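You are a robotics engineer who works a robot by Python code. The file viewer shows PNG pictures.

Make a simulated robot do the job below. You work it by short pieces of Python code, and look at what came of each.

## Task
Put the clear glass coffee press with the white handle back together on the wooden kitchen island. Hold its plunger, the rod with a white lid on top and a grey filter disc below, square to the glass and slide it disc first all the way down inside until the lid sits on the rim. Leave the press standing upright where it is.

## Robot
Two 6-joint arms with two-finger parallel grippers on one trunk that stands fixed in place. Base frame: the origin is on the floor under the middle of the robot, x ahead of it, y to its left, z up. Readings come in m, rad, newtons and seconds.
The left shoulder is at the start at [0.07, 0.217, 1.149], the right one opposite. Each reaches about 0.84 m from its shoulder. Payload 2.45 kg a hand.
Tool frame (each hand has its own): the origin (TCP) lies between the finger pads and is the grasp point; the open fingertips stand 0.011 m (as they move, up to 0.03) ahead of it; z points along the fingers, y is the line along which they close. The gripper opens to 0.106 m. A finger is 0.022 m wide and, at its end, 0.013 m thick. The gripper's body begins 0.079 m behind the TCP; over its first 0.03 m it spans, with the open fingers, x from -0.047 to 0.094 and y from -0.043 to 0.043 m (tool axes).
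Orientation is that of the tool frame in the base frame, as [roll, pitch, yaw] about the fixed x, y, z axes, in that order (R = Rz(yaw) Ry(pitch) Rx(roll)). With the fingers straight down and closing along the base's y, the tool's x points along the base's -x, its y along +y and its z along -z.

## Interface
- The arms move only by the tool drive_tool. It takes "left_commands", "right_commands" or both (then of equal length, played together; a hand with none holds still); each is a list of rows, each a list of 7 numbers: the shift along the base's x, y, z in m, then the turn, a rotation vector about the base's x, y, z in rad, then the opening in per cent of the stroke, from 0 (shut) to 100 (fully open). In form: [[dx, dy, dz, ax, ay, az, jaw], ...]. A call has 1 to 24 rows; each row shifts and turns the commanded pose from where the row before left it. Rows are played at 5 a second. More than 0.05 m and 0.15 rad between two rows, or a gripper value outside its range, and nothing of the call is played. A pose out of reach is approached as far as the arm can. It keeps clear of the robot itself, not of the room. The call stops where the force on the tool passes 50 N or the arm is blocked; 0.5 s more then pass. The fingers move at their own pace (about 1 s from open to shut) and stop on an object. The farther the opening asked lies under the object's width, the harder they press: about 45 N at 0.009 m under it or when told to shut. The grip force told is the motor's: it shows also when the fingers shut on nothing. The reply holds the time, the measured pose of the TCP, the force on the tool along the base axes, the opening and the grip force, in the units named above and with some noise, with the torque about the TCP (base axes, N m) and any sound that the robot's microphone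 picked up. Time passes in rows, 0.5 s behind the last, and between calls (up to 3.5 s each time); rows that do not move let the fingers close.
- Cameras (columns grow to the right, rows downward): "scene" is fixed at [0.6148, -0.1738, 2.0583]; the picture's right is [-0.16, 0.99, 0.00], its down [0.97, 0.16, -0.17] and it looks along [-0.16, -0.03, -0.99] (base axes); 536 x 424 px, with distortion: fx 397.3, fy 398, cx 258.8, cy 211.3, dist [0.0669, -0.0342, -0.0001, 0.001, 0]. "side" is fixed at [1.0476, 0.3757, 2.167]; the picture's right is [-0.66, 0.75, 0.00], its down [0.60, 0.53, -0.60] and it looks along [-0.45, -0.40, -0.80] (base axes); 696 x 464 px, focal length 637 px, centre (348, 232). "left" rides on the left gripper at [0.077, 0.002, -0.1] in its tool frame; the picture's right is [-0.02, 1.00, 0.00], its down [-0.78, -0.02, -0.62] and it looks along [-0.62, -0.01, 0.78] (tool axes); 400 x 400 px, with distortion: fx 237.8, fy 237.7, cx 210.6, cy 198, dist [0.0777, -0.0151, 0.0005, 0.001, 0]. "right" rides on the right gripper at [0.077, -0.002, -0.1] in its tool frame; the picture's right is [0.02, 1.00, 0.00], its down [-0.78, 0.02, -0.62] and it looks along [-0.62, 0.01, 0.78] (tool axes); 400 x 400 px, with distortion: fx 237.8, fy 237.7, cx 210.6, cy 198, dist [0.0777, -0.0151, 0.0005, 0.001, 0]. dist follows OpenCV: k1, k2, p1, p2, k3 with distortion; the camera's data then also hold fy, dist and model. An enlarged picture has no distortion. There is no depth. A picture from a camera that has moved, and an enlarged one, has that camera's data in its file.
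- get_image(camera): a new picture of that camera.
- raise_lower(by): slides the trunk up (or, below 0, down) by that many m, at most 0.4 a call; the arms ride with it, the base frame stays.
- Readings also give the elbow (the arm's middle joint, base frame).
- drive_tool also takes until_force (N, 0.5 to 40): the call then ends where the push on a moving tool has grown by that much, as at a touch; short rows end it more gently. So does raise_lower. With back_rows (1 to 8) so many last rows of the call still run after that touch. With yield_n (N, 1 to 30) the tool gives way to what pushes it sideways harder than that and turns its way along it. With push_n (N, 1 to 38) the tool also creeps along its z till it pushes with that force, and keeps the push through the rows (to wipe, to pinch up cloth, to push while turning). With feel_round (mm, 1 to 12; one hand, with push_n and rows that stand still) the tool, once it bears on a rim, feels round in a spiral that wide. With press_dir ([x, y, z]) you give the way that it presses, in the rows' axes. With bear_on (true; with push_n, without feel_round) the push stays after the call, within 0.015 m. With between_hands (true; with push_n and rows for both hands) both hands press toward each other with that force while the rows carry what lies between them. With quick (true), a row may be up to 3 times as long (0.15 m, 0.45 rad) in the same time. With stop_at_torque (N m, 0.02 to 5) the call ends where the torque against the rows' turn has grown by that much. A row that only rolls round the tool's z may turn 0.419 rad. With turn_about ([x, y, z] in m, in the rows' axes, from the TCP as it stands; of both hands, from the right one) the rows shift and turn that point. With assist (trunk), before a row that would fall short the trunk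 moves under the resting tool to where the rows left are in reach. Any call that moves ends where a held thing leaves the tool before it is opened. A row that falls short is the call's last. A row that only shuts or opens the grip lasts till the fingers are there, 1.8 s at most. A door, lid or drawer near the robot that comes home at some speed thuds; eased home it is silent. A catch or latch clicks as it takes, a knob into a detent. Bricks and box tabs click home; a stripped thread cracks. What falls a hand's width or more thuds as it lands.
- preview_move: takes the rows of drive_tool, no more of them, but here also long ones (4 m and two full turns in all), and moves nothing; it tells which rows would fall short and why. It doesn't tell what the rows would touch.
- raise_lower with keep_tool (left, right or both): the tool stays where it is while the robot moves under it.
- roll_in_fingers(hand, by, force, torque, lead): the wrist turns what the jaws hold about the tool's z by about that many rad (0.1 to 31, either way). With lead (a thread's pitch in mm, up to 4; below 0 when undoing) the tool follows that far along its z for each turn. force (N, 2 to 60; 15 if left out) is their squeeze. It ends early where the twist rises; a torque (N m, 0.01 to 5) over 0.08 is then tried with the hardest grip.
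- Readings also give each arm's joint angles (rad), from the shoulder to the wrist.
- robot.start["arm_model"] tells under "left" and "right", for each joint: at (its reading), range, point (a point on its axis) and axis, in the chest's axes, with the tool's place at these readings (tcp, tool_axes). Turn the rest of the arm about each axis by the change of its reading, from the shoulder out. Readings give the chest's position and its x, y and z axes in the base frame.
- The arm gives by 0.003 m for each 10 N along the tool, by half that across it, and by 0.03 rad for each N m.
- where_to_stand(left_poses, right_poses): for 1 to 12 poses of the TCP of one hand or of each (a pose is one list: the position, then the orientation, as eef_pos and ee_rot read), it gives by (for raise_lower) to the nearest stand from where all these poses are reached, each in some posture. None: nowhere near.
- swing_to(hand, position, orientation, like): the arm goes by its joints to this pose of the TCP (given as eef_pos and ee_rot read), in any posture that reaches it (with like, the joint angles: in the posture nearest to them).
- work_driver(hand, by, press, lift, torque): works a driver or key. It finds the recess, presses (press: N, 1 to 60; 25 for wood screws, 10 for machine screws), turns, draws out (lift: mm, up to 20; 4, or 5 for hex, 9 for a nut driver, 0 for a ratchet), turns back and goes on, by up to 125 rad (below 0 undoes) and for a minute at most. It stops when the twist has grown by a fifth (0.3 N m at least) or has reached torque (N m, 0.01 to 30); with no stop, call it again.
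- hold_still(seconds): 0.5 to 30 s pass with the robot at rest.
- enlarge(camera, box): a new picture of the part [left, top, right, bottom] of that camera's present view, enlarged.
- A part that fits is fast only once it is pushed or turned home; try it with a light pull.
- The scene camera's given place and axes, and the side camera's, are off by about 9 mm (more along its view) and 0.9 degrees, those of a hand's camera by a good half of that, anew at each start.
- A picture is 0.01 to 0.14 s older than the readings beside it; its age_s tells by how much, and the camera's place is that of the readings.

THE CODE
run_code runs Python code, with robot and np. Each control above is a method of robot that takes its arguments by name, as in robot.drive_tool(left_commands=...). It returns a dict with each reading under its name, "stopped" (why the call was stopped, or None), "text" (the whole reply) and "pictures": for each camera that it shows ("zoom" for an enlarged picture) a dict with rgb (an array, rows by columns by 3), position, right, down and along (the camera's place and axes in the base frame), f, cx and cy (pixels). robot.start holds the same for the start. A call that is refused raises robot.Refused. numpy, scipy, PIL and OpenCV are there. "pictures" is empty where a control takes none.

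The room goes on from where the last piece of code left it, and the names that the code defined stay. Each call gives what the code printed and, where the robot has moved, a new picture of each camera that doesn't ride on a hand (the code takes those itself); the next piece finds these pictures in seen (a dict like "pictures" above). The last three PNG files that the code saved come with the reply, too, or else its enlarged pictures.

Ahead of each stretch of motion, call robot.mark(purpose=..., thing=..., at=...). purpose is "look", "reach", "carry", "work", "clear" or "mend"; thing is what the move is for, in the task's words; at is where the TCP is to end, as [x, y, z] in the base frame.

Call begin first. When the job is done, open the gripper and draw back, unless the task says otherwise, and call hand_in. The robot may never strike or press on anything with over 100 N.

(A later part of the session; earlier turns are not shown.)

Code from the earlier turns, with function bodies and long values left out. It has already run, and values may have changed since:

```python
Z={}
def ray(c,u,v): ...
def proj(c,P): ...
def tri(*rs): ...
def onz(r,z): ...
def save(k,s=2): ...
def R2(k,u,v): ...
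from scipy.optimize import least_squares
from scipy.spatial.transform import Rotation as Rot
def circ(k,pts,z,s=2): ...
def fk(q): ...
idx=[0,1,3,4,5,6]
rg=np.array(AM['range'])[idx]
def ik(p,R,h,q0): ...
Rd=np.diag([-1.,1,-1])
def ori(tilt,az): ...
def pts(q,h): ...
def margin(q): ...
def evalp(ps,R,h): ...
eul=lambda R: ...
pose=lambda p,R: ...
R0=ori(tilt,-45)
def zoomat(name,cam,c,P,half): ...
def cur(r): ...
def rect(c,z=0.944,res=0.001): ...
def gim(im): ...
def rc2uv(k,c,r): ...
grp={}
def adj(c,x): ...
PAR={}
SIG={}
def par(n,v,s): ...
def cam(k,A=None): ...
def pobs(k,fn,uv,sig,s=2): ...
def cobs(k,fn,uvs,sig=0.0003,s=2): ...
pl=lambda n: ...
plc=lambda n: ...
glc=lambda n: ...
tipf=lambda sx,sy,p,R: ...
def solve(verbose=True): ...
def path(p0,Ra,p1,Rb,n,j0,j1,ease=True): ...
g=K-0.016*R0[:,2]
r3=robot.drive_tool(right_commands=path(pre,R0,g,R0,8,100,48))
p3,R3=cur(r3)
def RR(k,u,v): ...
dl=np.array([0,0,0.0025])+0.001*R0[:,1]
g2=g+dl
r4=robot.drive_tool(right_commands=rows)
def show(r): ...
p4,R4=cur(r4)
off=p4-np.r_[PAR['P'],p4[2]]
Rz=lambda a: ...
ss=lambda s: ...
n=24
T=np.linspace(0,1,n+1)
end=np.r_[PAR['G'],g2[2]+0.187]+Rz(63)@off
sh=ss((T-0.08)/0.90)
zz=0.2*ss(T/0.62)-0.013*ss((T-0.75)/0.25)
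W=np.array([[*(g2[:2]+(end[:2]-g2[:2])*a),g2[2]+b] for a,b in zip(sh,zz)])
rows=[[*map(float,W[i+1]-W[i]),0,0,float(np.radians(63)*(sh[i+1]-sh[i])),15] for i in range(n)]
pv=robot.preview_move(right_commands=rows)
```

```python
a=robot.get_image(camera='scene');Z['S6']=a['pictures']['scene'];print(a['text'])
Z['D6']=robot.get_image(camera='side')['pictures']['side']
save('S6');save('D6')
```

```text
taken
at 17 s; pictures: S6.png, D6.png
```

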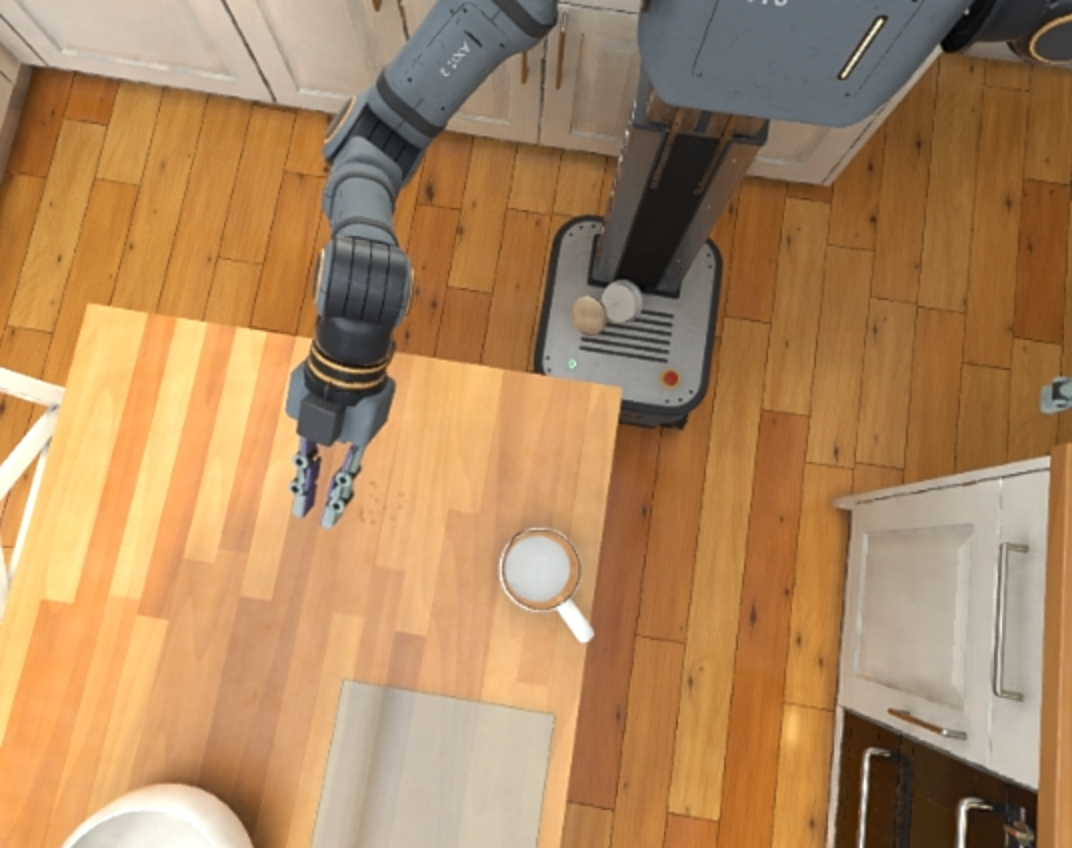

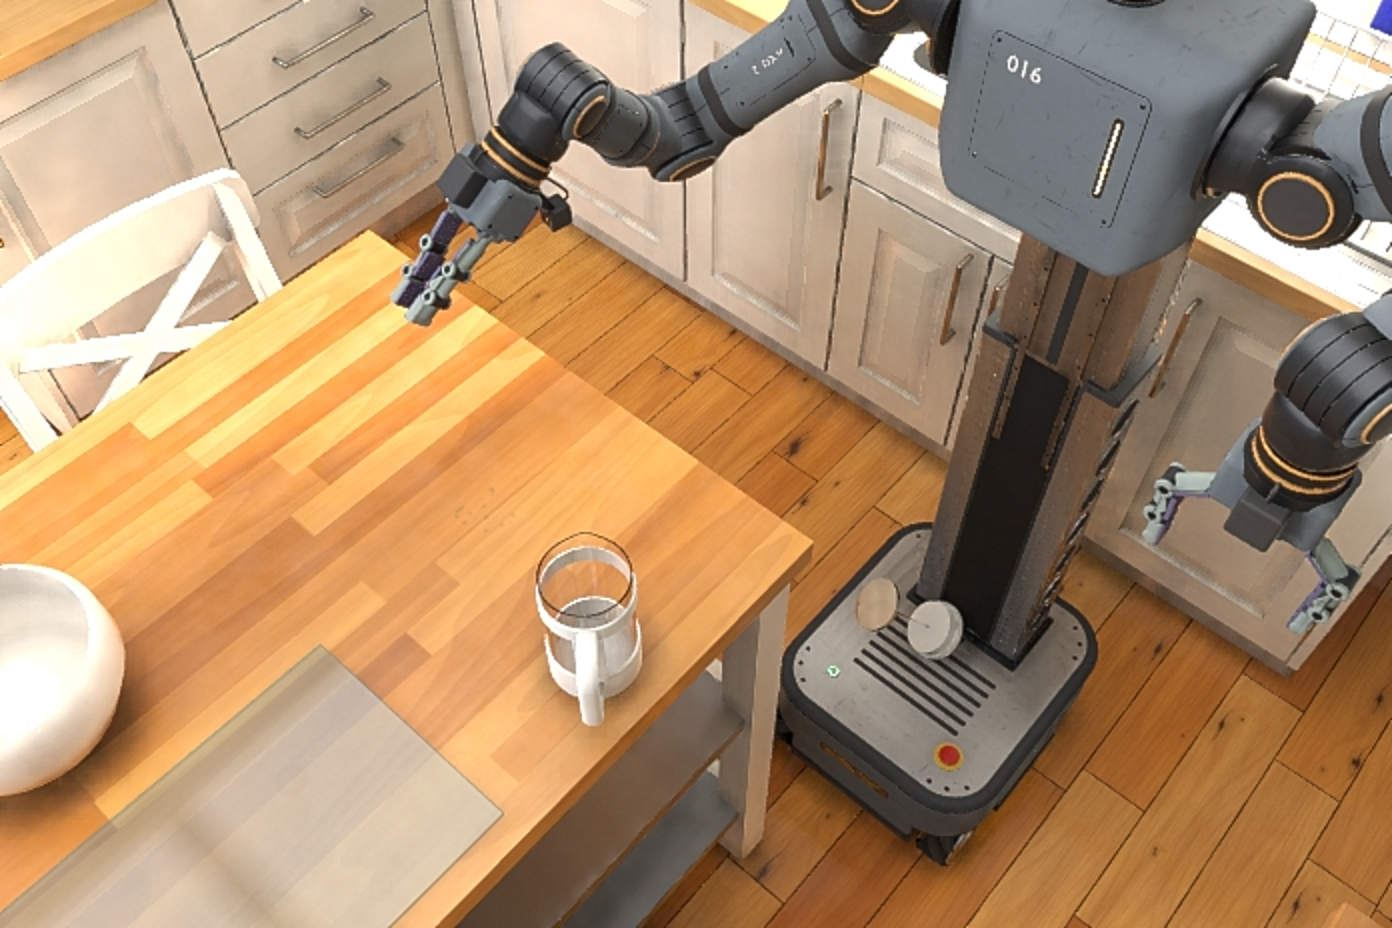

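```python
r6=robot.hold_still(seconds=2);show(r6)
```

```text
stopped None
clock: 18.7
right_eef_pos: [0.5887, -0.3602, 1.3212]
right_ee_rot: [-3.142, 0.833, 2.91]
right_force: [-0.4, -0.2, -0.9]
right_mean force: [0.01, 0.03, 0.14]
right_moment: [-0.03, -0.01, -0.01]
right_finger_gap: 0.0155
right_grip_force: 0.0
right_joint angles: [0.456, 0.651, 0.0, 2.046, 0.435, -1.639, 0.431]
right_elbow: [0.2008, -0.3992, 1.249]
at 19 s; pictures: scene, side
```

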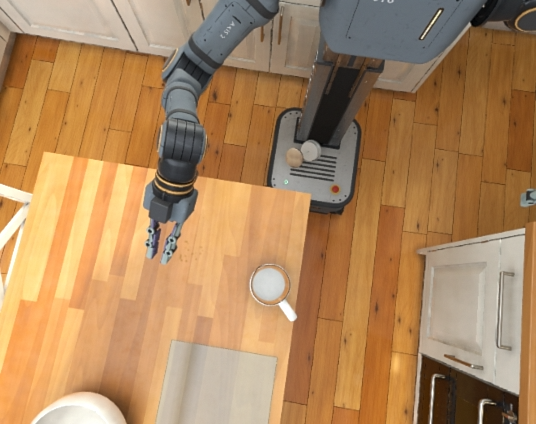

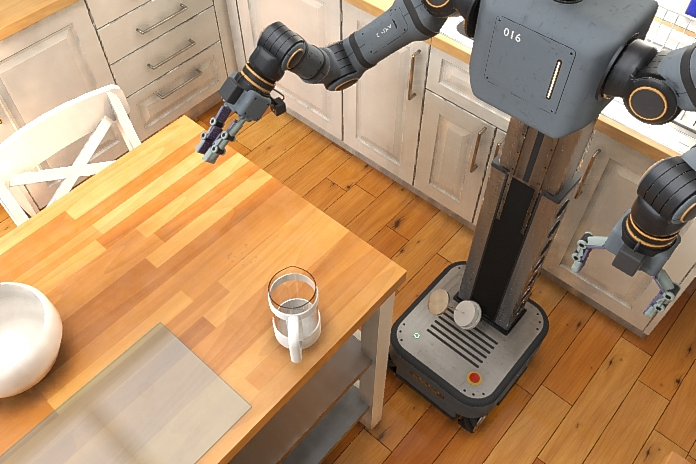

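```python
Z['s6']=robot.enlarge(camera='scene',box=[265,122,355,192])['pictures']['zoom']
Z['d6']=robot.enlarge(camera='side',box=[400,272,516,350])['pictures']['zoom']
Z['d6w']=robot.enlarge(camera='side',box=[330,230,600,440])['pictures']['zoom']
grp.update(s6='s',d6='d',d6w='d',S6='s',D6='d')
save('s6');save('d6');save('d6w')
```

```text
at 19 s; pictures: s6.png, d6.png, d6w.png
```

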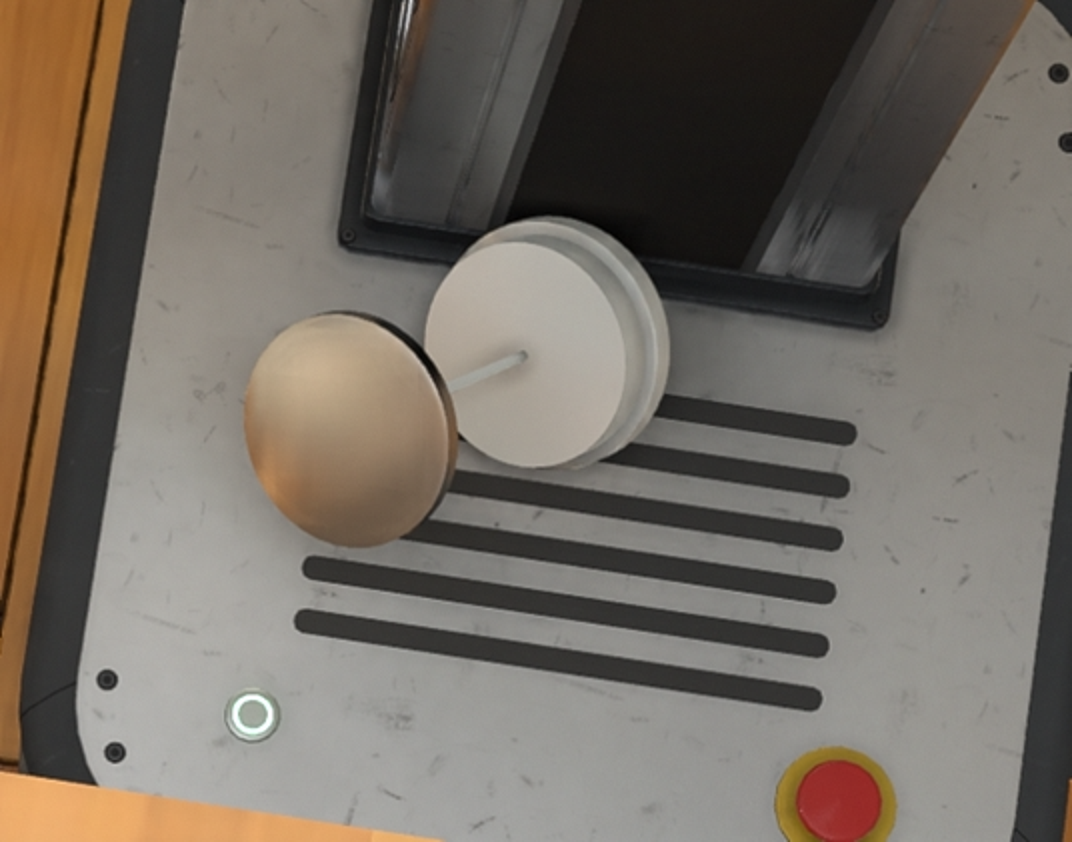

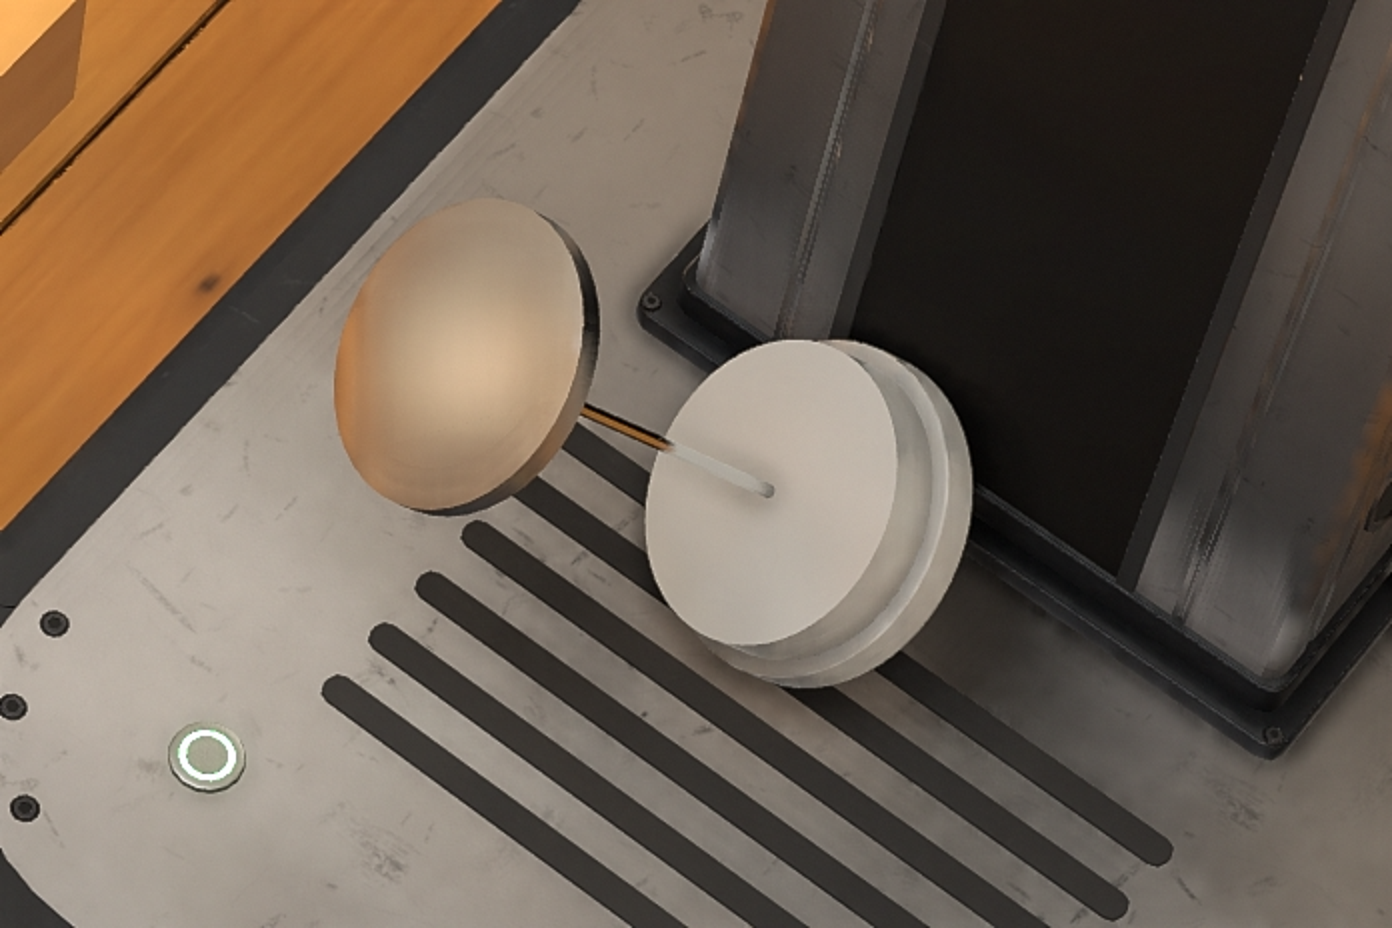

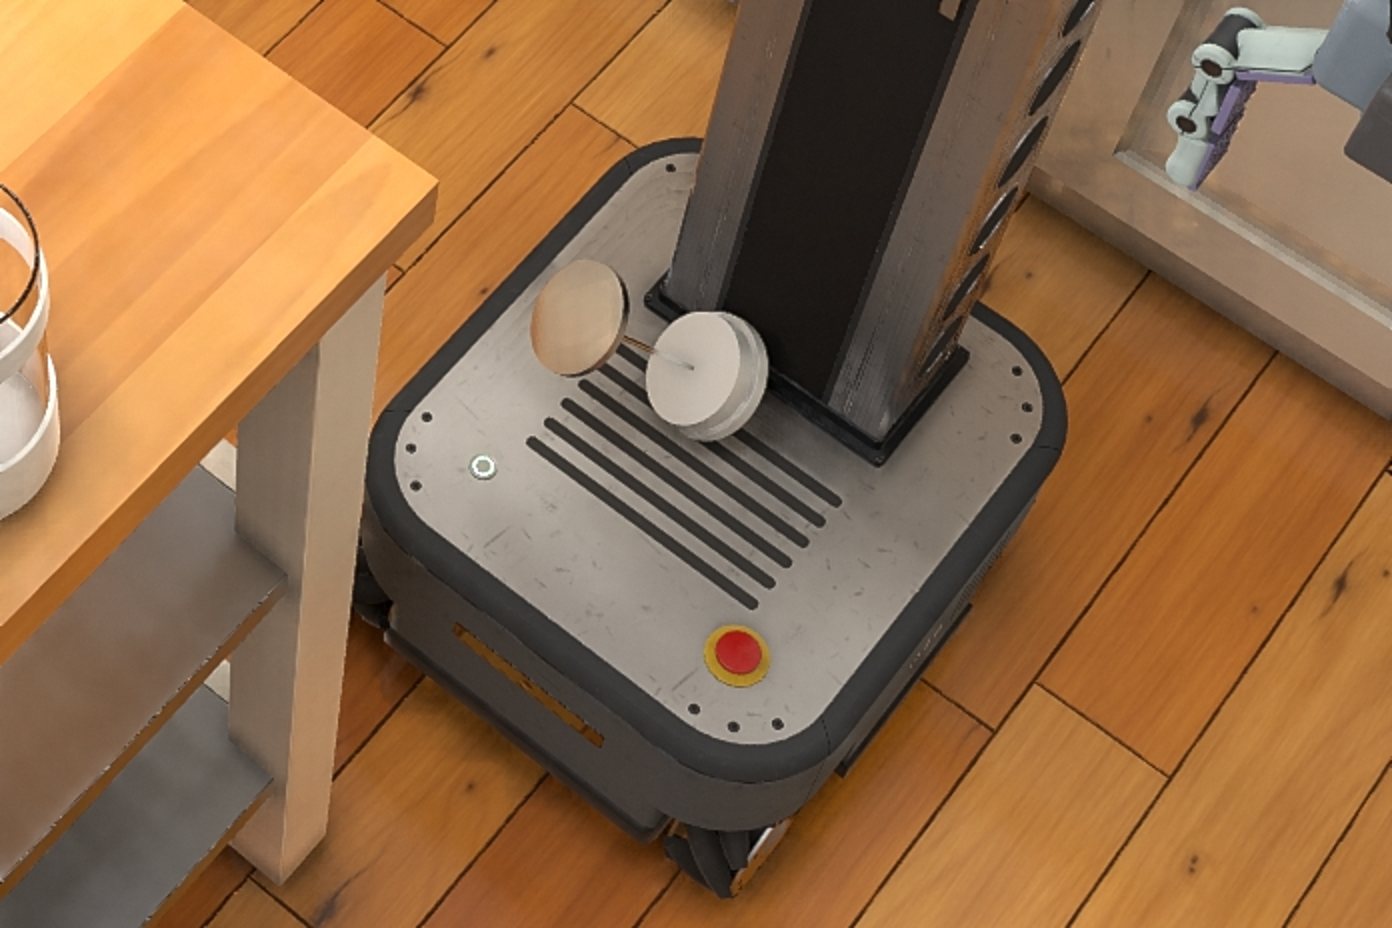

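```python
base_pts={'led':((252,714),(207,755)),'scr1':((347,235),(651,301)),'scr2':((878,316),(1273,735)),'b1':((106,680),(54,623)),'b2':((114,752),(12,706)),'sk':((523,357),(768,490)),'db':((346,432),(459,354))}
for n,(a,b) in base_pts.items():
    P,e=tri(RR('s6',*a),RR('d6',*b));print(n,P,np.round(e,4))
    par('B'+n,P,1);pobs('s6',lambda A,n=n:A['B'+n],a,0.0007);pobs('d6',lambda A,n=n:A['B'+n],b,0.0007)
solve()
ax=PAR['Bdb']-PAR['Bsk'];print(np.linalg.norm(ax),ax/np.linalg.norm(ax))
zb=PAR['Bled'][2]
for nm,uv,z in [('estop',(738,655),zb),('edgeL',(950,600),zb),('edgeF',(550,660),zb),('edgeR',(490,290),zb),('leg foot',(282,883),0),('leg foot2',(327,835),0),('leg foot3',(230,848),0),('corner',(438,183),0.93)]:
    print(nm,onz(RR('d6w',*uv),z))
```

```text
led [ 0.1467 -0.1161  0.2506] [0.0002 0.0002]
scr1 [-0.0518 -0.1076  0.2573] [0.0001 0.0001]
scr2 [-0.0521  0.1055  0.2565] [0.0002 0.0002]
b1 [ 0.1417 -0.1747  0.2492] [0.0001 0.0001]
b2 [ 0.17   -0.1672  0.2488] [0.0002 0.0002]
sk [ 0.004  -0.0351  0.305 ] [0.0001 0.0001]
db [ 0.0738 -0.102   0.3931] [0.0002 0.0002]
cost 28.537654854174306 315
  big prior h [-0.6 -2.7  0.4  0.1  1.1  0.9]
  big pt sT [484.452   81.7204] [-0.1 -2.5]
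s [ 0.0012  0.0077 -0.0051  0.0082  0.0012  0.0002] +- [0.0017 0.0017 0.0029 0.0012 0.0014 0.0028]
d [ 0.004   0.0027  0.0079 -0.0048 -0.0011  0.0045] +- [0.0031 0.0024 0.0048 0.0013 0.0018 0.0024]
h [-0.0017 -0.008   0.0023  0.0006  0.0059  0.0049] +- [0.0011 0.0012 0.0015 0.0022 0.0026 0.0025]
h0 [-0.0001 -0.0003  0.0003 -0.0009  0.0002  0.0002] +- [0.0008 0.0008 0.0008 0.0017 0.0016 0.0017]
h1 [ 0.0003 -0.0001  0.0003  0.0005  0.0007  0.0001] +- [0.0009 0.0009 0.0009 0.0016 0.0016 0.0017]
h2 [-0.0003 -0.0001 -0.0005  0.0004 -0.0002  0.0003] +- [0.0009 0.0009 0.0009 0.002  0.002  0.0019]
zt [0.9296] +- [0.0021]
P [ 0.5695 -0.5901] +- [0.001  0.0011]
G [ 0.6243 -0.1421] +- [0.0016 0.0014]
disc [0.0077 0.0436] +- [0.0005 0.0002]
lidtop [0.1686] +- [0.0009]
ktop [0.1985] +- [0.0012]
skirt [0.1331 0.0424] +- [0.0013 0.001 ]
lidb [0.1515 0.0494] +- [0.0016 0.0014]
rim [0.1728 0.046 ] +- [0.0009 0.0002]
floor [0.011  0.0446] +- [0.0039 0.0003]
band1 [0.04 0.05] +- [1. 1.]
band2 [0.1478 0.0496] +- [0.0008 0.0002]
tip [0.0111 0.0537 0.0096] +- [0.0004 0.0004 0.0017]
h3 [ 0. -0. -0.  0.  0. -0.] +- [0.001 0.001 0.001 0.002 0.002 0.002]
Bled [ 0.1466 -0.1161  0.2504] +- [0.0029 0.0024 0.0065]
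Bscr1 [-0.0519 -0.1076  0.2572] +- [0.0036 0.0027 0.0068]
Bscr2 [-0.0522  0.1055  0.2563] +- [0.0039 0.0032 0.0067]
Bb1 [ 0.1416 -0.1747  0.2491] +- [0.0028 0.0023 0.0066]
Bb2 [ 0.1699 -0.1672  0.2487] +- [0.0027 0.0023 0.0065]
Bsk [ 0.004  -0.0351  0.3049] +- [0.0034 0.0027 0.0063]
Bdb [ 0.0737 -0.102   0.393 ] +- [0.003  0.0024 0.0057]
0.13077442655388113 [ 0.5333 -0.5114  0.6739]
estop [0.146  0.115  0.2504]
edgeL [0.0083 0.2068 0.2504]
edgeF [0.2387 0.0154 0.2504]
edgeR [ 0.021  -0.2069  0.2504]
leg foot [ 0.4186 -0.0772 -0.    ]
leg foot2 [ 0.3661 -0.0753  0.    ]
leg foot3 [ 0.4242 -0.1257  0.    ]
corner [ 0.3513 -0.059   0.93  ]
at 19 s; pictures: none, as the robot has not moved
```

```python
AMS=robot.start['arm_model']
def FK(side,q,h):
    M=AMS[side];R=np.eye(3);t=np.zeros(3);out=[]
    for i in range(7):
        a=np.array(M['axis'][i]);p=np.array(M['point'][i]);out.append(R@p+t)
        if not a.any(): continue
        Ri=Rot.from_rotvec(a/np.linalg.norm(a)*(q[i]-M['at'][i])).as_matrix()
        t=t+R@(p-Ri@p);R=R@Ri
    out.append(R@np.array(M['tcp'])+t)
    return np.array(out)+[0.002,-0.0007,h],R@np.array(M['tool_axes']).T
def IK(side,p,R,h,q0):
    def f(x):
        q=np.zeros(7);q[idx]=x;pp,RR_=FK(side,q,h)
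        return np.r_[pp[-1]-p,0.2*Rot.from_matrix(RR_@R.T).as_rotvec()]
    r=least_squares(f,np.clip(np.array(q0,float)[idx],rg[:,0]+1e-3,rg[:,1]-1e-3),bounds=(rg[:,0],rg[:,1]),max_nfev=60)
    q=np.zeros(7);q[idx]=r.x
    return q,np.linalg.norm(r.fun)
rng=np.random.default_rng(0)
def allIK(side,p,R,h,n=25):
    S_=[]
    for i in range(n):
        q0=np.zeros(7);q0[idx]=rng.uniform(rg[:,0],rg[:,1]);q0[1]=rng.uniform(-0.3,0.8);q0[0]=rng.uniform(-0.8,1)
        q,e=IK(side,p,R,h,q0)
        if e<1e-4 and not any(np.abs(q-s).max()<0.05 for s in S_):S_.append(q)
    return S_
u=ax/np.linalg.norm(ax);e1=np.cross([0,0,1],u);e1/=np.linalg.norm(e1);e2=np.cross(u,e1);print(u,e1,e2)
Mp=PAR['Bsk']+0.045*u
def frame(x,z): 
    z=z/np.linalg.norm(z);x=x-z*(x@z);x/=np.linalg.norm(x);return np.stack([x,np.cross(z,x),z],1)
for a in (20,35):
  for sg in (1,-1):
    zt=-(e1*np.cos(np.radians(a))+e2*np.sin(np.radians(a)));Rg=frame(sg*u,zt)
    print('a',a,'sg',sg,zt,robot.where_to_stand(left_poses=[pose(Mp-0.01*zt,Rg),pose(Mp-0.11*zt,Rg)])['text'])
    for hh in (0.9,0.98):
        for q in allIK('left',Mp-0.01*zt,Rg,hh,12):print('   ',hh,q.round(2),FK('left',q,hh)[0][3])
for azl in (-60,-75,-90):
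  for sg in (1,-1):
    zt=Rz(azl)@[1,0,0];Rg=frame(sg*np.array([0,0,-1.]),zt)
    for zz in (1.21,1.13):
        for q in allIK('left',np.r_[PAR['G'],zz]-0.01*zt,Rg,1.37,10):print('glass',azl,sg,zz,q.round(2),FK('left',q,1.37)[0][3])
```

```text
[ 0.5333 -0.5114  0.6739] [ 0.6921  0.7218 -0.    ] [-0.4864  0.4664  0.7389]
a 20 sg 1 [-0.484  -0.8378 -0.2527] by: None
    0.9 [-0.59 -0.22  0.    1.36  0.81 -1.69  1.49] [-0.0669  0.1527  0.6424]
    0.98 [-0.29 -0.15  0.    0.76  0.88 -1.48  1.27] [0.0161 0.1709 0.6899]
a 20 sg -1 [-0.484  -0.8378 -0.2527] by: None
    0.9 [-0.59 -0.22  0.    1.36  0.81 -1.69 -1.66] [-0.067   0.1527  0.6424]
    0.98 [-0.29 -0.15  0.    0.76  0.88 -1.48 -1.87] [0.0159 0.171  0.6899]
a 35 sg 1 [-0.288  -0.8588 -0.4238] by: None
    0.9 [-0.8  -0.25  0.    1.59  0.79 -1.48  1.47] [-0.1159  0.1426  0.6782]
    0.98 [-0.56 -0.17  0.    1.13  0.9  -1.31  1.33] [-0.0589  0.1651  0.7156]
a 35 sg -1 [-0.288  -0.8588 -0.4238] by: None
    0.9 [-0.8  -0.25  0.    1.59  0.79 -1.48 -1.67] [-0.116   0.1426  0.6783]
    0.98 [-0.56 -0.17  0.    1.13  0.9  -1.31 -1.81] [-0.059   0.1652  0.7156]
glass -75 1 1.21 [ 0.58 -0.33  0.    1.24  1.18 -1.21 -1.28] [0.2499 0.1201 1.1519]
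glass -75 1 1.13 [ 0.56 -0.29  0.    1.04  1.31 -1.16 -1.52] [0.2467 0.1314 1.1447]
glass -75 -1 1.21 [ 0.58 -0.33  0.    1.24  1.18 -1.21  1.86] [0.2501 0.1201 1.152 ]
glass -75 -1 1.13 [ 0.56 -0.29  0.    1.03  1.31 -1.16  1.62] [0.2468 0.1315 1.1448]
glass -90 1 1.21 [ 0.85 -0.25  0.    0.82  1.39 -1.4  -1.45] [0.306  0.1437 1.2019]
glass -90 1 1.13 [ 0.93 -0.22  0.    0.43  1.48 -1.37 -1.77] [0.3209 0.1515 1.2213]
glass -90 -1 1.21 [ 0.85 -0.25  0.    0.82  1.39 -1.4   1.69] [0.3061 0.1437 1.202 ]
glass -90 -1 1.13 [ 0.93 -0.22  0.    0.43  1.48 -1.37  1.37] [0.3211 0.1516 1.2217]
at 19 s; pictures: scene, side
```

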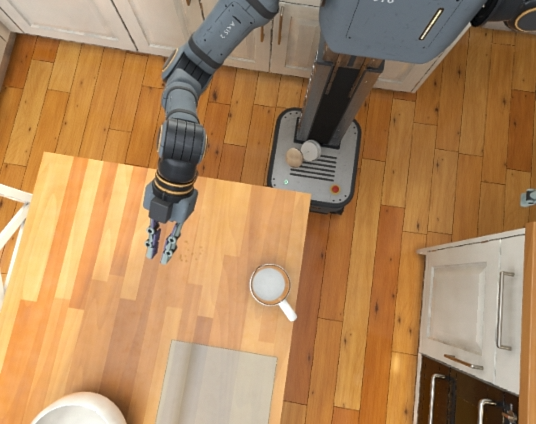

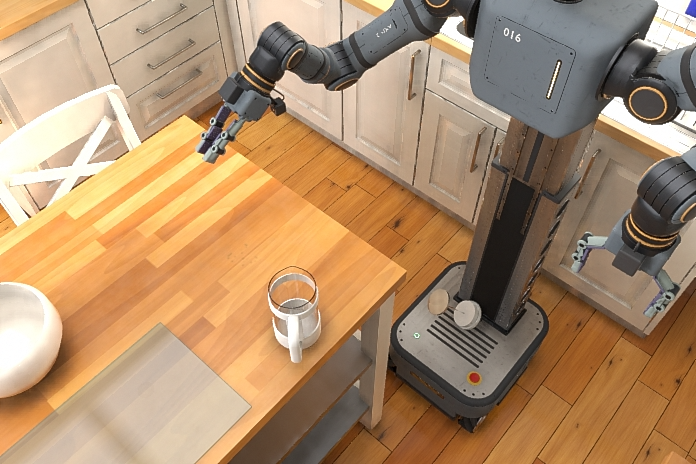

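```python
def wts(side,ps): return robot.where_to_stand(**{side+'_poses':ps})['text'].replace('\n',' ')
a=35;zt=-(e1*np.cos(np.radians(a))+e2*np.sin(np.radians(a)));Rg=frame(u,zt)
for back in (0.01,0.06,0.11,0.2,0.3):
    print('back',back,wts('left',[pose(Mp-back*zt,Rg)]))
for up in (0.03,0.06,0.1,0.2,0.3,0.4):
    print('up',up,wts('left',[pose(Mp+[0,0,up],Rg)]),' fwd+up',wts('left',[pose(Mp+[0.1,0.05,up],Rg)]))
for z in (0.3,0.4,0.5): print('free',z,wts('left',[pose([0.3,0.35,z],Rd)]),wts('right',[pose([0.1,-0.35,z],Rd)]))
```

```text
back 0.01 by: None
back 0.06 by: -0.5
back 0.11 by: -0.5
back 0.2 by: -0.5
back 0.3 by: -0.5
up 0.03 by: None  fwd+up by: -0.5
up 0.06 by: None  fwd+up by: -0.5
up 0.1 by: None  fwd+up by: -0.5
up 0.2 by: None  fwd+up by: -0.4
up 0.3 by: None  fwd+up by: -0.3
up 0.4 by: None  fwd+up by: -0.2
free 0.3 by: -0.6 by: -0.5
free 0.4 by: -0.5 by: -0.4
free 0.5 by: -0.4 by: -0.3
at 19 s; pictures: scene, side
```

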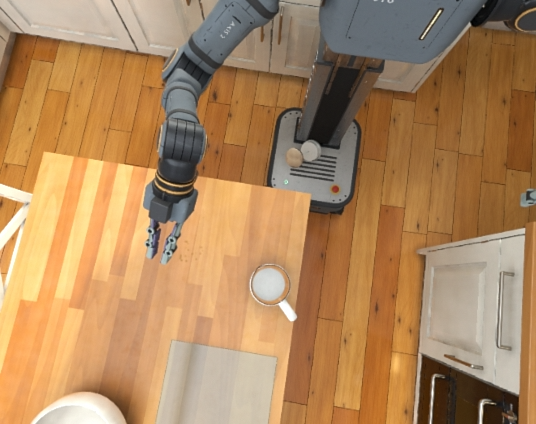

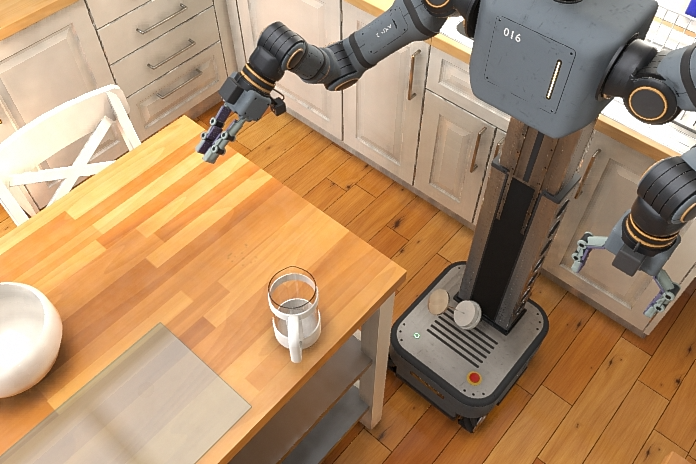

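```python
for a in (10,20,30,40,55):
    zt=-(e1*np.cos(np.radians(a))+e2*np.sin(np.radians(a)));Rg=frame(u,zt)
    print(a,[ (s,wts('left',[pose(PAR['Bsk']+s*u-0.012*zt,Rg)])) for s in (0.03,0.045,0.06,0.075,0.09)])
a=35;zt=-(e1*np.cos(np.radians(a))+e2*np.sin(np.radians(a)));Rg=frame(u,zt)
for d in ([0.02,0,0],[0.05,0,0],[0.1,0,0],[0,0.01,0],[0,0.02,0],[0,0.04,0]):
    print(d,wts('left',[pose(Mp-0.012*zt+d,Rg)]),IK('left',Mp-0.012*zt+d,Rg,0.948,[-0.56,-0.17,0,1.13,0.9,-1.31,1.33])[0].round(3))
for azl in (-70,-80,-90,-100):
    zt=Rz(azl)@[1,0,0];Rg=frame(np.array([0,0,-1.]),zt)
    print(azl,[wts('left',[pose(np.r_[PAR['G'],zz]-0.012*zt,Rg)]) for zz in (1.21,1.13)])
```

```text
10 [(0.03, 'by: None'), (0.045, 'by: None'), (0.06, 'by: None'), (0.075, 'by: None'), (0.09, 'by: None')]
20 [(0.03, 'by: -0.5'), (0.045, 'by: None'), (0.06, 'by: None'), (0.075, 'by: None'), (0.09, 'by: None')]
30 [(0.03, 'by: None'), (0.045, 'by: None'), (0.06, 'by: None'), (0.075, 'by: None'), (0.09, 'by: None')]
40 [(0.03, 'by: None'), (0.045, 'by: None'), (0.06, 'by: None'), (0.075, 'by: None'), (0.09, 'by: None')]
55 [(0.03, 'by: None'), (0.045, 'by: None'), (0.06, 'by: None'), (0.075, 'by: None'), (0.09, 'by: None')]
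[0.02, 0, 0] by: None [-0.622 -0.195  0.     1.333  0.854 -1.401  1.435]
[0.05, 0, 0] by: None [-0.554 -0.192  0.     1.313  0.853 -1.423  1.478]
[0.1, 0, 0] by: None [-0.429 -0.184  0.     1.256  0.859 -1.45   1.541]
[0, 0.01, 0] by: None [-0.667 -0.171  0.     1.349  0.88  -1.393  1.404]
[0, 0.02, 0] by: -0.5 [-0.669 -0.147  0.     1.356  0.904 -1.4    1.405]
[0, 0.04, 0] by: -0.6 [-0.672 -0.097  0.     1.367  0.953 -1.414  1.405]
code24:10: UserWarning: Gimbal lock detected. Setting third angle to zero since it is not possible to uniquely determine all angles.
  print(azl,[wts('left',[pose(np.r_[PAR['G'],zz]-0.012*zt,Rg)]) for zz in (1.21,1.13)])
-70 ['by: -0.4', 'by: -0.5']
-80 ['by: -0.3', 'by: -0.4']
-90 ['by: -0.2', 'by: -0.3']
-100 ['by: None', 'by: None']
at 19 s; pictures: scene, side
```

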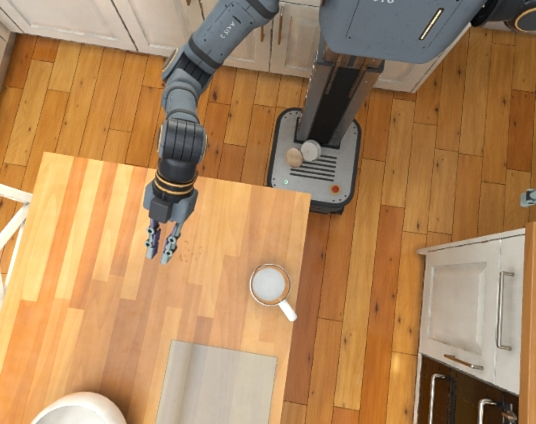

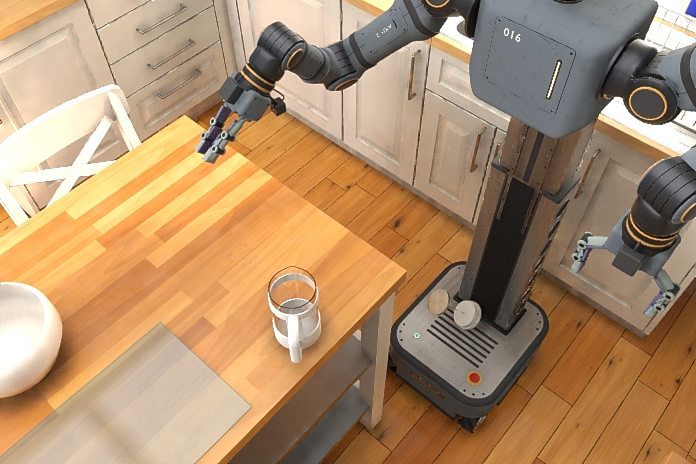

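```python
import warnings;warnings.filterwarnings('ignore')
def pickR(a,b):
    a,b=np.radians([a,b]);zt=-((e1*np.cos(a)+e2*np.sin(a))*np.cos(b)-u*np.sin(b));return frame(u,zt)
for b in (10,15,20):
  for a in (30,40):
    Rg=pickR(a,b);P=PAR['Bsk']+0.045*u-0.012*Rg[:,2]
    print(a,b,Rg[:,2],wts('left',[pose(P,Rg)]),IK('left',P,Rg,0.948,[-0.56,-0.17,0,1.13,0.9,-1.31,1.33])[0].round(3))
qg0=[0.85,-0.25,0,0.82,1.39,-1.4,-1.45]
for b in (5,10,15,20):
  for azl in (-80,-86,-92):
    Rg=ori(90-b,azl);s=''
    for zz in (1.21,1.18,1.15):
        P=np.r_[PAR['G'],zz]-0.012*Rg[:,2];w=wts('left',[pose(P,Rg)]);s+=f' | {zz} {w}'
        if 'None' not in w:
            hh=1.448+float(w.split(':')[1])
            s+=f" ok{IK('left',P,Rg,hh,qg0)[0][[0,1,3]].round(2)} no{IK('left',P,Rg,hh+0.1,qg0)[0][[0,1,3]].round(2)}"
    print(b,azl,s)
```

```text
30 10 [-0.2582 -0.934  -0.2468] by: -0.5 [-0.545 -0.129  0.     1.094  1.096 -1.441  1.276]
40 10 [-0.1217 -0.9286 -0.3507] by: -0.5 [-0.688 -0.146  0.     1.255  1.124 -1.296  1.247]
30 15 [-0.2061 -0.9614 -0.1824] by: -0.6 [-0.509 -0.109  0.     0.986  1.207 -1.447  1.196]
40 15 [-0.0721 -0.956  -0.2843] by: -0.6 [-0.655 -0.122  0.     1.157  1.249 -1.307  1.16 ]
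30 20 [-0.1523 -0.9814 -0.1167] by: -0.6 [-0.46  -0.094  0.     0.855  1.312 -1.462  1.105]
40 20 [-0.0221 -0.9762 -0.2158] by: -0.6 [-0.612 -0.105  0.     1.041  1.366 -1.33   1.066]
5 -80  | 1.21 by: -0.3 ok[ 1.05 -0.32  1.25] no[ 0.84 -0.33  1.28] | 1.18 by: -0.3 ok[ 0.98 -0.32  1.27] no[ 0.78 -0.32  1.27] | 1.15 by: -0.3 ok[ 0.91 -0.33  1.28] no[ 0.74 -0.32  1.25]
5 -86  | 1.21 by: -0.2 ok[ 0.92 -0.29  1.14] no[ 0.79 -0.27  1.05] | 1.18 by: -0.2 ok[ 0.87 -0.29  1.12] no[ 0.77 -0.27  0.99] | 1.15 by: -0.3 ok[ 1.   -0.29  1.14] no[ 0.83 -0.28  1.1 ]
5 -92  | 1.21 by: -0.2 ok[ 1.02 -0.26  0.96] no[ 0.91 -0.25  0.85] | 1.18 by: -0.2 ok[ 0.98 -0.26  0.94] no[ 0.89 -0.24  0.78] | 1.15 by: -0.2 ok[ 0.94 -0.25  0.91] no[ 0.9  -0.23  0.68]
10 -80  | 1.21 by: -0.3 ok[ 1.1  -0.32  1.22] no[ 0.88 -0.33  1.28] | 1.18 by: -0.3 ok[ 1.03 -0.33  1.25] no[ 0.82 -0.33  1.27] | 1.15 by: -0.3 ok[ 0.96 -0.33  1.27] no[ 0.77 -0.33  1.26]
10 -86  | 1.21 by: -0.2 ok[ 0.96 -0.29  1.13] no[ 0.81 -0.28  1.07] | 1.18 by: -0.2 ok[ 0.91 -0.29  1.13] no[ 0.78 -0.28  1.02] | 1.15 by: -0.2 ok[ 0.86 -0.29  1.11] no[ 0.77 -0.27  0.96]
10 -92  | 1.21 by: -0.2 ok[ 1.06 -0.27  0.96] no[ 0.92 -0.26  0.88] | 1.18 by: -0.2 ok[ 1.01 -0.26  0.95] no[ 0.9  -0.25  0.82] | 1.15 by: -0.2 ok[ 0.97 -0.26  0.93] no[ 0.9  -0.24  0.74]
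15 -80  | 1.21 by: -0.3 ok[ 1.16 -0.32  1.18] no[ 0.92 -0.34  1.27] | 1.18 by: -0.3 ok[ 1.08 -0.33  1.22] no[ 0.86 -0.34  1.27] | 1.15 by: -0.3 ok[ 1.01 -0.33  1.25] no[ 0.81 -0.34  1.26]
15 -86  | 1.21 by: -0.2 ok[ 1.   -0.3   1.12] no[ 0.84 -0.29  1.08] | 1.18 by: -0.2 ok[ 0.94 -0.3   1.12] no[ 0.81 -0.29  1.05] | 1.15 by: -0.2 ok[ 0.89 -0.3   1.11] no[ 0.78 -0.28  0.99]
15 -92  | 1.21 by: -0.1 ok[ 0.95 -0.27  0.9 ] no[ 0.91 -0.24  0.66] | 1.18 by: -0.2 ok[ 1.04 -0.27  0.95] no[ 0.92 -0.26  0.85] | 1.15 by: -0.2 ok[ 1.   -0.27  0.94] no[ 0.9  -0.25  0.79]
20 -80  | 1.21 by: -0.2 ok[ 0.97 -0.35  1.24] no[ 0.78 -0.35  1.23] | 1.18 by: -0.3 ok[ 1.14 -0.33  1.18] no[ 0.9  -0.35  1.25] | 1.15 by: -0.3 ok[ 1.06 -0.34  1.21] no[ 0.85 -0.35  1.25]
20 -86  | 1.21 by: -0.1 ok[ 0.87 -0.31  1.09] no[ 0.78 -0.28  0.93] | 1.18 by: -0.2 ok[ 0.99 -0.31  1.11] no[ 0.83 -0.3   1.06] | 1.15 by: -0.2 ok[ 0.93 -0.31  1.11] no[ 0.8  -0.3   1.01]
20 -92  | 1.21 by: -0.1 ok[ 0.97 -0.28  0.91] no[ 0.91 -0.26  0.71] | 1.18 by: -0.2 ok[ 1.08 -0.28  0.94] no[ 0.94 -0.28  0.87] | 1.15 by: -0.2 ok[ 1.03 -0.28  0.94] no[ 0.92 -0.27  0.82]
at 19 s; pictures: scene, side
```

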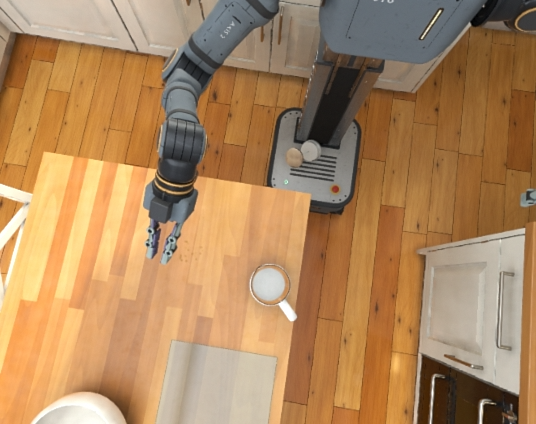

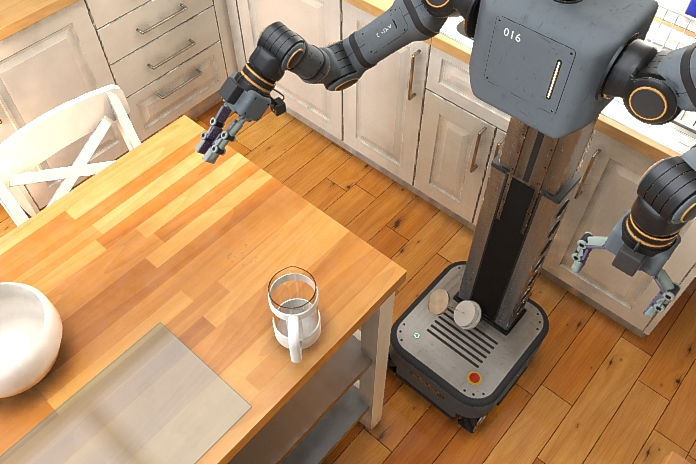

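```python
for nm,uv,z in [('left cab foot',(835,500),0.0),('left cab foot2',(836,710),0.0),('left top',(1052,447),0.93),('left top2',(1040,840),0.93),('rear foot',(540,148),0.0),('rear foot2',(830,185),0.0)]:
    print(nm,onz(RR('S6',*uv),z))
print('rear top edge',onz(RR('D6',930,110),0.93),onz(RR('D6',1330,320),0.93))
Rg=pickR(35,15);Pg=PAR['Bsk']+0.045*u-0.012*Rg[:,2];Ppre=Pg-0.13*Rg[:,2]
hl=0.91
qg,_=IK('left',Pg,Rg,hl,[-0.56,-0.17,0,1.13,0.9,-1.31,1.33]);qp,e=IK('left',Ppre,Rg,hl,qg);print(Pg,qg,Ppre,qp,e)
print(FK('left',qp,hl)[0])
ql=np.array(r6['left_joint angles'])
A_=FK('left',ql,1.448)[0][-1];B_=FK('left',qp,1.448)[0][-1]
for s in np.linspace(0,1,11):
    P,_=FK('left',ql*(1-s)+qp*s,1.448);d=(B_-A_)/np.linalg.norm(B_-A_)
    print('elbow',P[3],'wrist',P[5],'tcp',P[-1],round(np.linalg.norm(np.cross(P[-1]-A_,d)),3))
Rpark=ori(75,15);Ppark=np.array([0.60,-0.27,1.35])
q=r6['right_joint angles']
for hh in np.arange(1.448,0.84,-0.075):
    q,e=IK('right',Ppark,Rpark,hh,q);print(round(hh,2),q.round(2),round(e,4),FK('right',q,hh)[0][3])
```

```text
left cab foot [0.3318 0.6085 0.    ]
left cab foot2 [0.8409 0.652  0.    ]
left top [0.3402 0.5456 0.93  ]
left top2 [0.8568 0.5486 0.93  ]
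rear foot [-0.5135 -0.2879  0.    ]
rear foot2 [-0.5256  0.514   0.    ]
rear top edge [-0.3834 -0.4126  0.93  ] [-0.3709  0.2342  0.93  ]
[ 0.0297 -0.0466  0.338 ] [-0.7197 -0.1348  0.      1.3306  1.1842 -1.4283  1.292 ] [0.0479 0.0785 0.3685] [-0.7739  0.2021  0.      1.4899  1.508  -1.5018  1.3812] 1.3835650117135269e-09
[[ 0.07    0.1475  0.9105]
 [ 0.07    0.2165  0.9105]
 [ 0.009   0.2344  0.8479]
 [-0.1122  0.2761  0.6809]
 [-0.066   0.2837  0.5843]
 [ 0.0784  0.2872  0.4195]
 [ 0.0707  0.2343  0.4066]
 [ 0.0479  0.0785  0.3685]]
elbow [0.1012 0.4256 1.66  ] wrist [0.3989 0.3372 1.5684] tcp [0.3993 0.3372 1.3514] 0.0
elbow [0.1131 0.4661 1.6074] wrist [0.4121 0.3751 1.5231] tcp [0.4044 0.3458 1.3082] 0.037
elbow [0.116  0.4951 1.5471] wrist [0.4176 0.4099 1.466 ] tcp [0.4016 0.3526 1.2573] 0.075
elbow [0.1088 0.511  1.4829] wrist [0.413  0.4387 1.3988] tcp [0.389 0.355 1.2  ] 0.11
elbow [0.0916 0.5133 1.4188] wrist [0.3963 0.4585 1.3243] tcp [0.3653 0.3502 1.1388] 0.138
elbow [0.0653 0.5018 1.3588] wrist [0.3668 0.4666 1.2463] tcp [0.3299 0.3359 1.0771] 0.157
elbow [0.0318 0.477  1.3066] wrist [0.3245 0.461  1.1692] tcp [0.2835 0.3098 1.019 ] 0.162
elbow [-0.006   0.4401  1.265 ] wrist [0.2711 0.4402 1.0976] tcp [0.2281 0.2708 0.969 ] 0.149
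elbow [-0.045   0.3927  1.236 ] wrist [0.2094 0.4038 1.0361] tcp [0.1671 0.2185 0.9314] 0.118
elbow [-0.0816  0.3372  1.2207] wrist [0.1435 0.3523 0.9885] tcp [0.1052 0.1537 0.9098] 0.068
elbow [-0.1122  0.2761  1.2189] wrist [0.0784 0.2872 0.9575] tcp [0.0479 0.0785 0.9065] 0.0
1.45 [ 0.17  0.83  0.    2.15  0.7  -0.82  0.27] 0.0 [ 0.1336 -0.4367  1.2563]
1.37 [ 0.39  0.84  0.    2.16  0.8  -1.03  0.28] 0.0 [ 0.1738 -0.4386  1.202 ]
1.3 [ 0.67  0.73  0.    2.1   0.83 -1.28  0.22] 0.0 [ 0.2312 -0.4155  1.1439]
1.22 [ 0.96  0.58  0.    1.98  0.79 -1.53  0.15] 0.0 [ 0.291  -0.3799  1.1056]
1.15 [ 1.24  0.44  0.    1.81  0.7  -1.69  0.07] 0.0 [ 0.3337 -0.3446  1.0894]
1.07 [ 1.51  0.34  0.    1.58  0.6  -1.78 -0.01] 0.0 [ 0.3519 -0.3155  1.0858]
1.0 [ 1.78  0.26  0.    1.27  0.49 -1.78 -0.09] 0.0 [ 0.3448 -0.293   1.0883]
0.92 [ 2.11  0.2   0.    0.81  0.39 -1.67 -0.19] 0.0 [ 0.304 -0.276  1.1  ]
0.85 [ 2.5   0.16  0.    0.19  0.31 -1.36 -0.27] 0.0226 [ 0.2211 -0.2653  1.102 ]
at 19 s; pictures: none, as the robot has not moved
```

```python
def show(r,side='right'):
    oth='left_' if side=='right' else 'right_' if side=='left' else 'zzz'
    print('stopped',r['stopped']);print('\n'.join(l for l in r['text'].split('\n') if not l.startswith((oth,'chest axes','trunk'))))
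def cur(r,side='right'): return np.array(r[side+'_eef_pos']),Rot.from_euler('xyz',r[side+'_ee_rot']).as_matrix()
Ppark=np.array([0.585,-0.27,1.34])
p,R=cur(r6)
rr_=path(p,R,Ppark,Rpark,9,15,55);ll_=[[0,0,0,0,0,0,float(j)] for j in np.linspace(94,48,9)]
pv=robot.preview_move(right_commands=rr_);print(pv['text'])
assert 'fall short' not in pv['text']
robot.mark(purpose='mend',thing='fallen plunger',at=[float(x) for x in Ppre])
r7=robot.drive_tool(right_commands=rr_,left_commands=ll_);show(r7)
r8=robot.swing_to(hand='left',position=[float(x) for x in Ppre+[0,0,1.448-hl]],orientation=eul(Rg),like=[float(x) for x in qp]);show(r8,'left')
assert r8['stopped'] is None
r9=robot.raise_lower(by=-0.36,keep_tool='right');show(r9,'both')
Z['l9']=robot.get_image(camera='left')['pictures']['left'];save('l9')
```

```text
every row is in reach
stopped None
clock: 21.6
right_eef_pos: [0.5846, -0.2703, 1.3397]
right_ee_rot: [-3.127, 1.307, -2.873]
right_force: [-0.2, -0.3, 0.7]
right_moment: [0.03, -0.04, -0.02]
right_finger_gap: 0.0582
right_grip_force: 0.1
right_joint angles: [0.056, 0.995, 0.0, 2.213, 0.644, -0.71, 0.454]
right_elbow: [0.1086, -0.4664, 1.289]
left joints allow a turn about the tool's z of: [3.316, -2.618]
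right joints allow a turn about the tool's z of: [2.443, -3.316]
chest position: [0.0028, 0.0001, 1.4484]
stopped None
clock: 26.3
left_eef_pos: [0.0482, 0.0798, 0.9068]
left_ee_rot: [1.942, -0.861, -0.43]
left_force: [-0.4, 0.0, 0.3]
left_moment: [0.0, -0.03, 0.01]
left_finger_gap: 0.0511
left_grip_force: 0.0
left_joint angles: [-0.775, 0.204, 0.0, 1.491, 1.51, -1.501, 1.382]
left_elbow: [-0.1134, 0.2782, 1.2197]
chest position: [0.0016, -0.0018, 1.4477]
stopped None
clock: 32.2
left_eef_pos: [0.048, 0.0791, 0.547]
left_ee_rot: [1.942, -0.861, -0.43]
left_force: [-0.9, 0.3, 0.6]
left_moment: [-0.02, -0.01, 0.03]
left_finger_gap: 0.0511
left_grip_force: 0.1
left_joint angles: [-0.775, 0.204, 0.0, 1.492, 1.51, -1.501, 1.384]
left_elbow: [-0.1115, 0.2763, 0.8594]
right_eef_pos: [0.5845, -0.2716, 1.3403]
right_ee_rot: [-3.13, 1.31, -2.871]
right_force: [-0.4, 0.2, 0.6]
right_moment: [0.02, -0.01, -0.02]
right_finger_gap: 0.0582
right_grip_force: 0.1
right_joint angles: [1.415, 0.396, 0.0, 1.719, 0.66, -1.798, 0.047]
right_elbow: [0.3432, -0.3326, 1.0751]
chest position: [0.0015, -0.0004, 1.0873]
at 32 s; pictures: scene, side, l9.png
```

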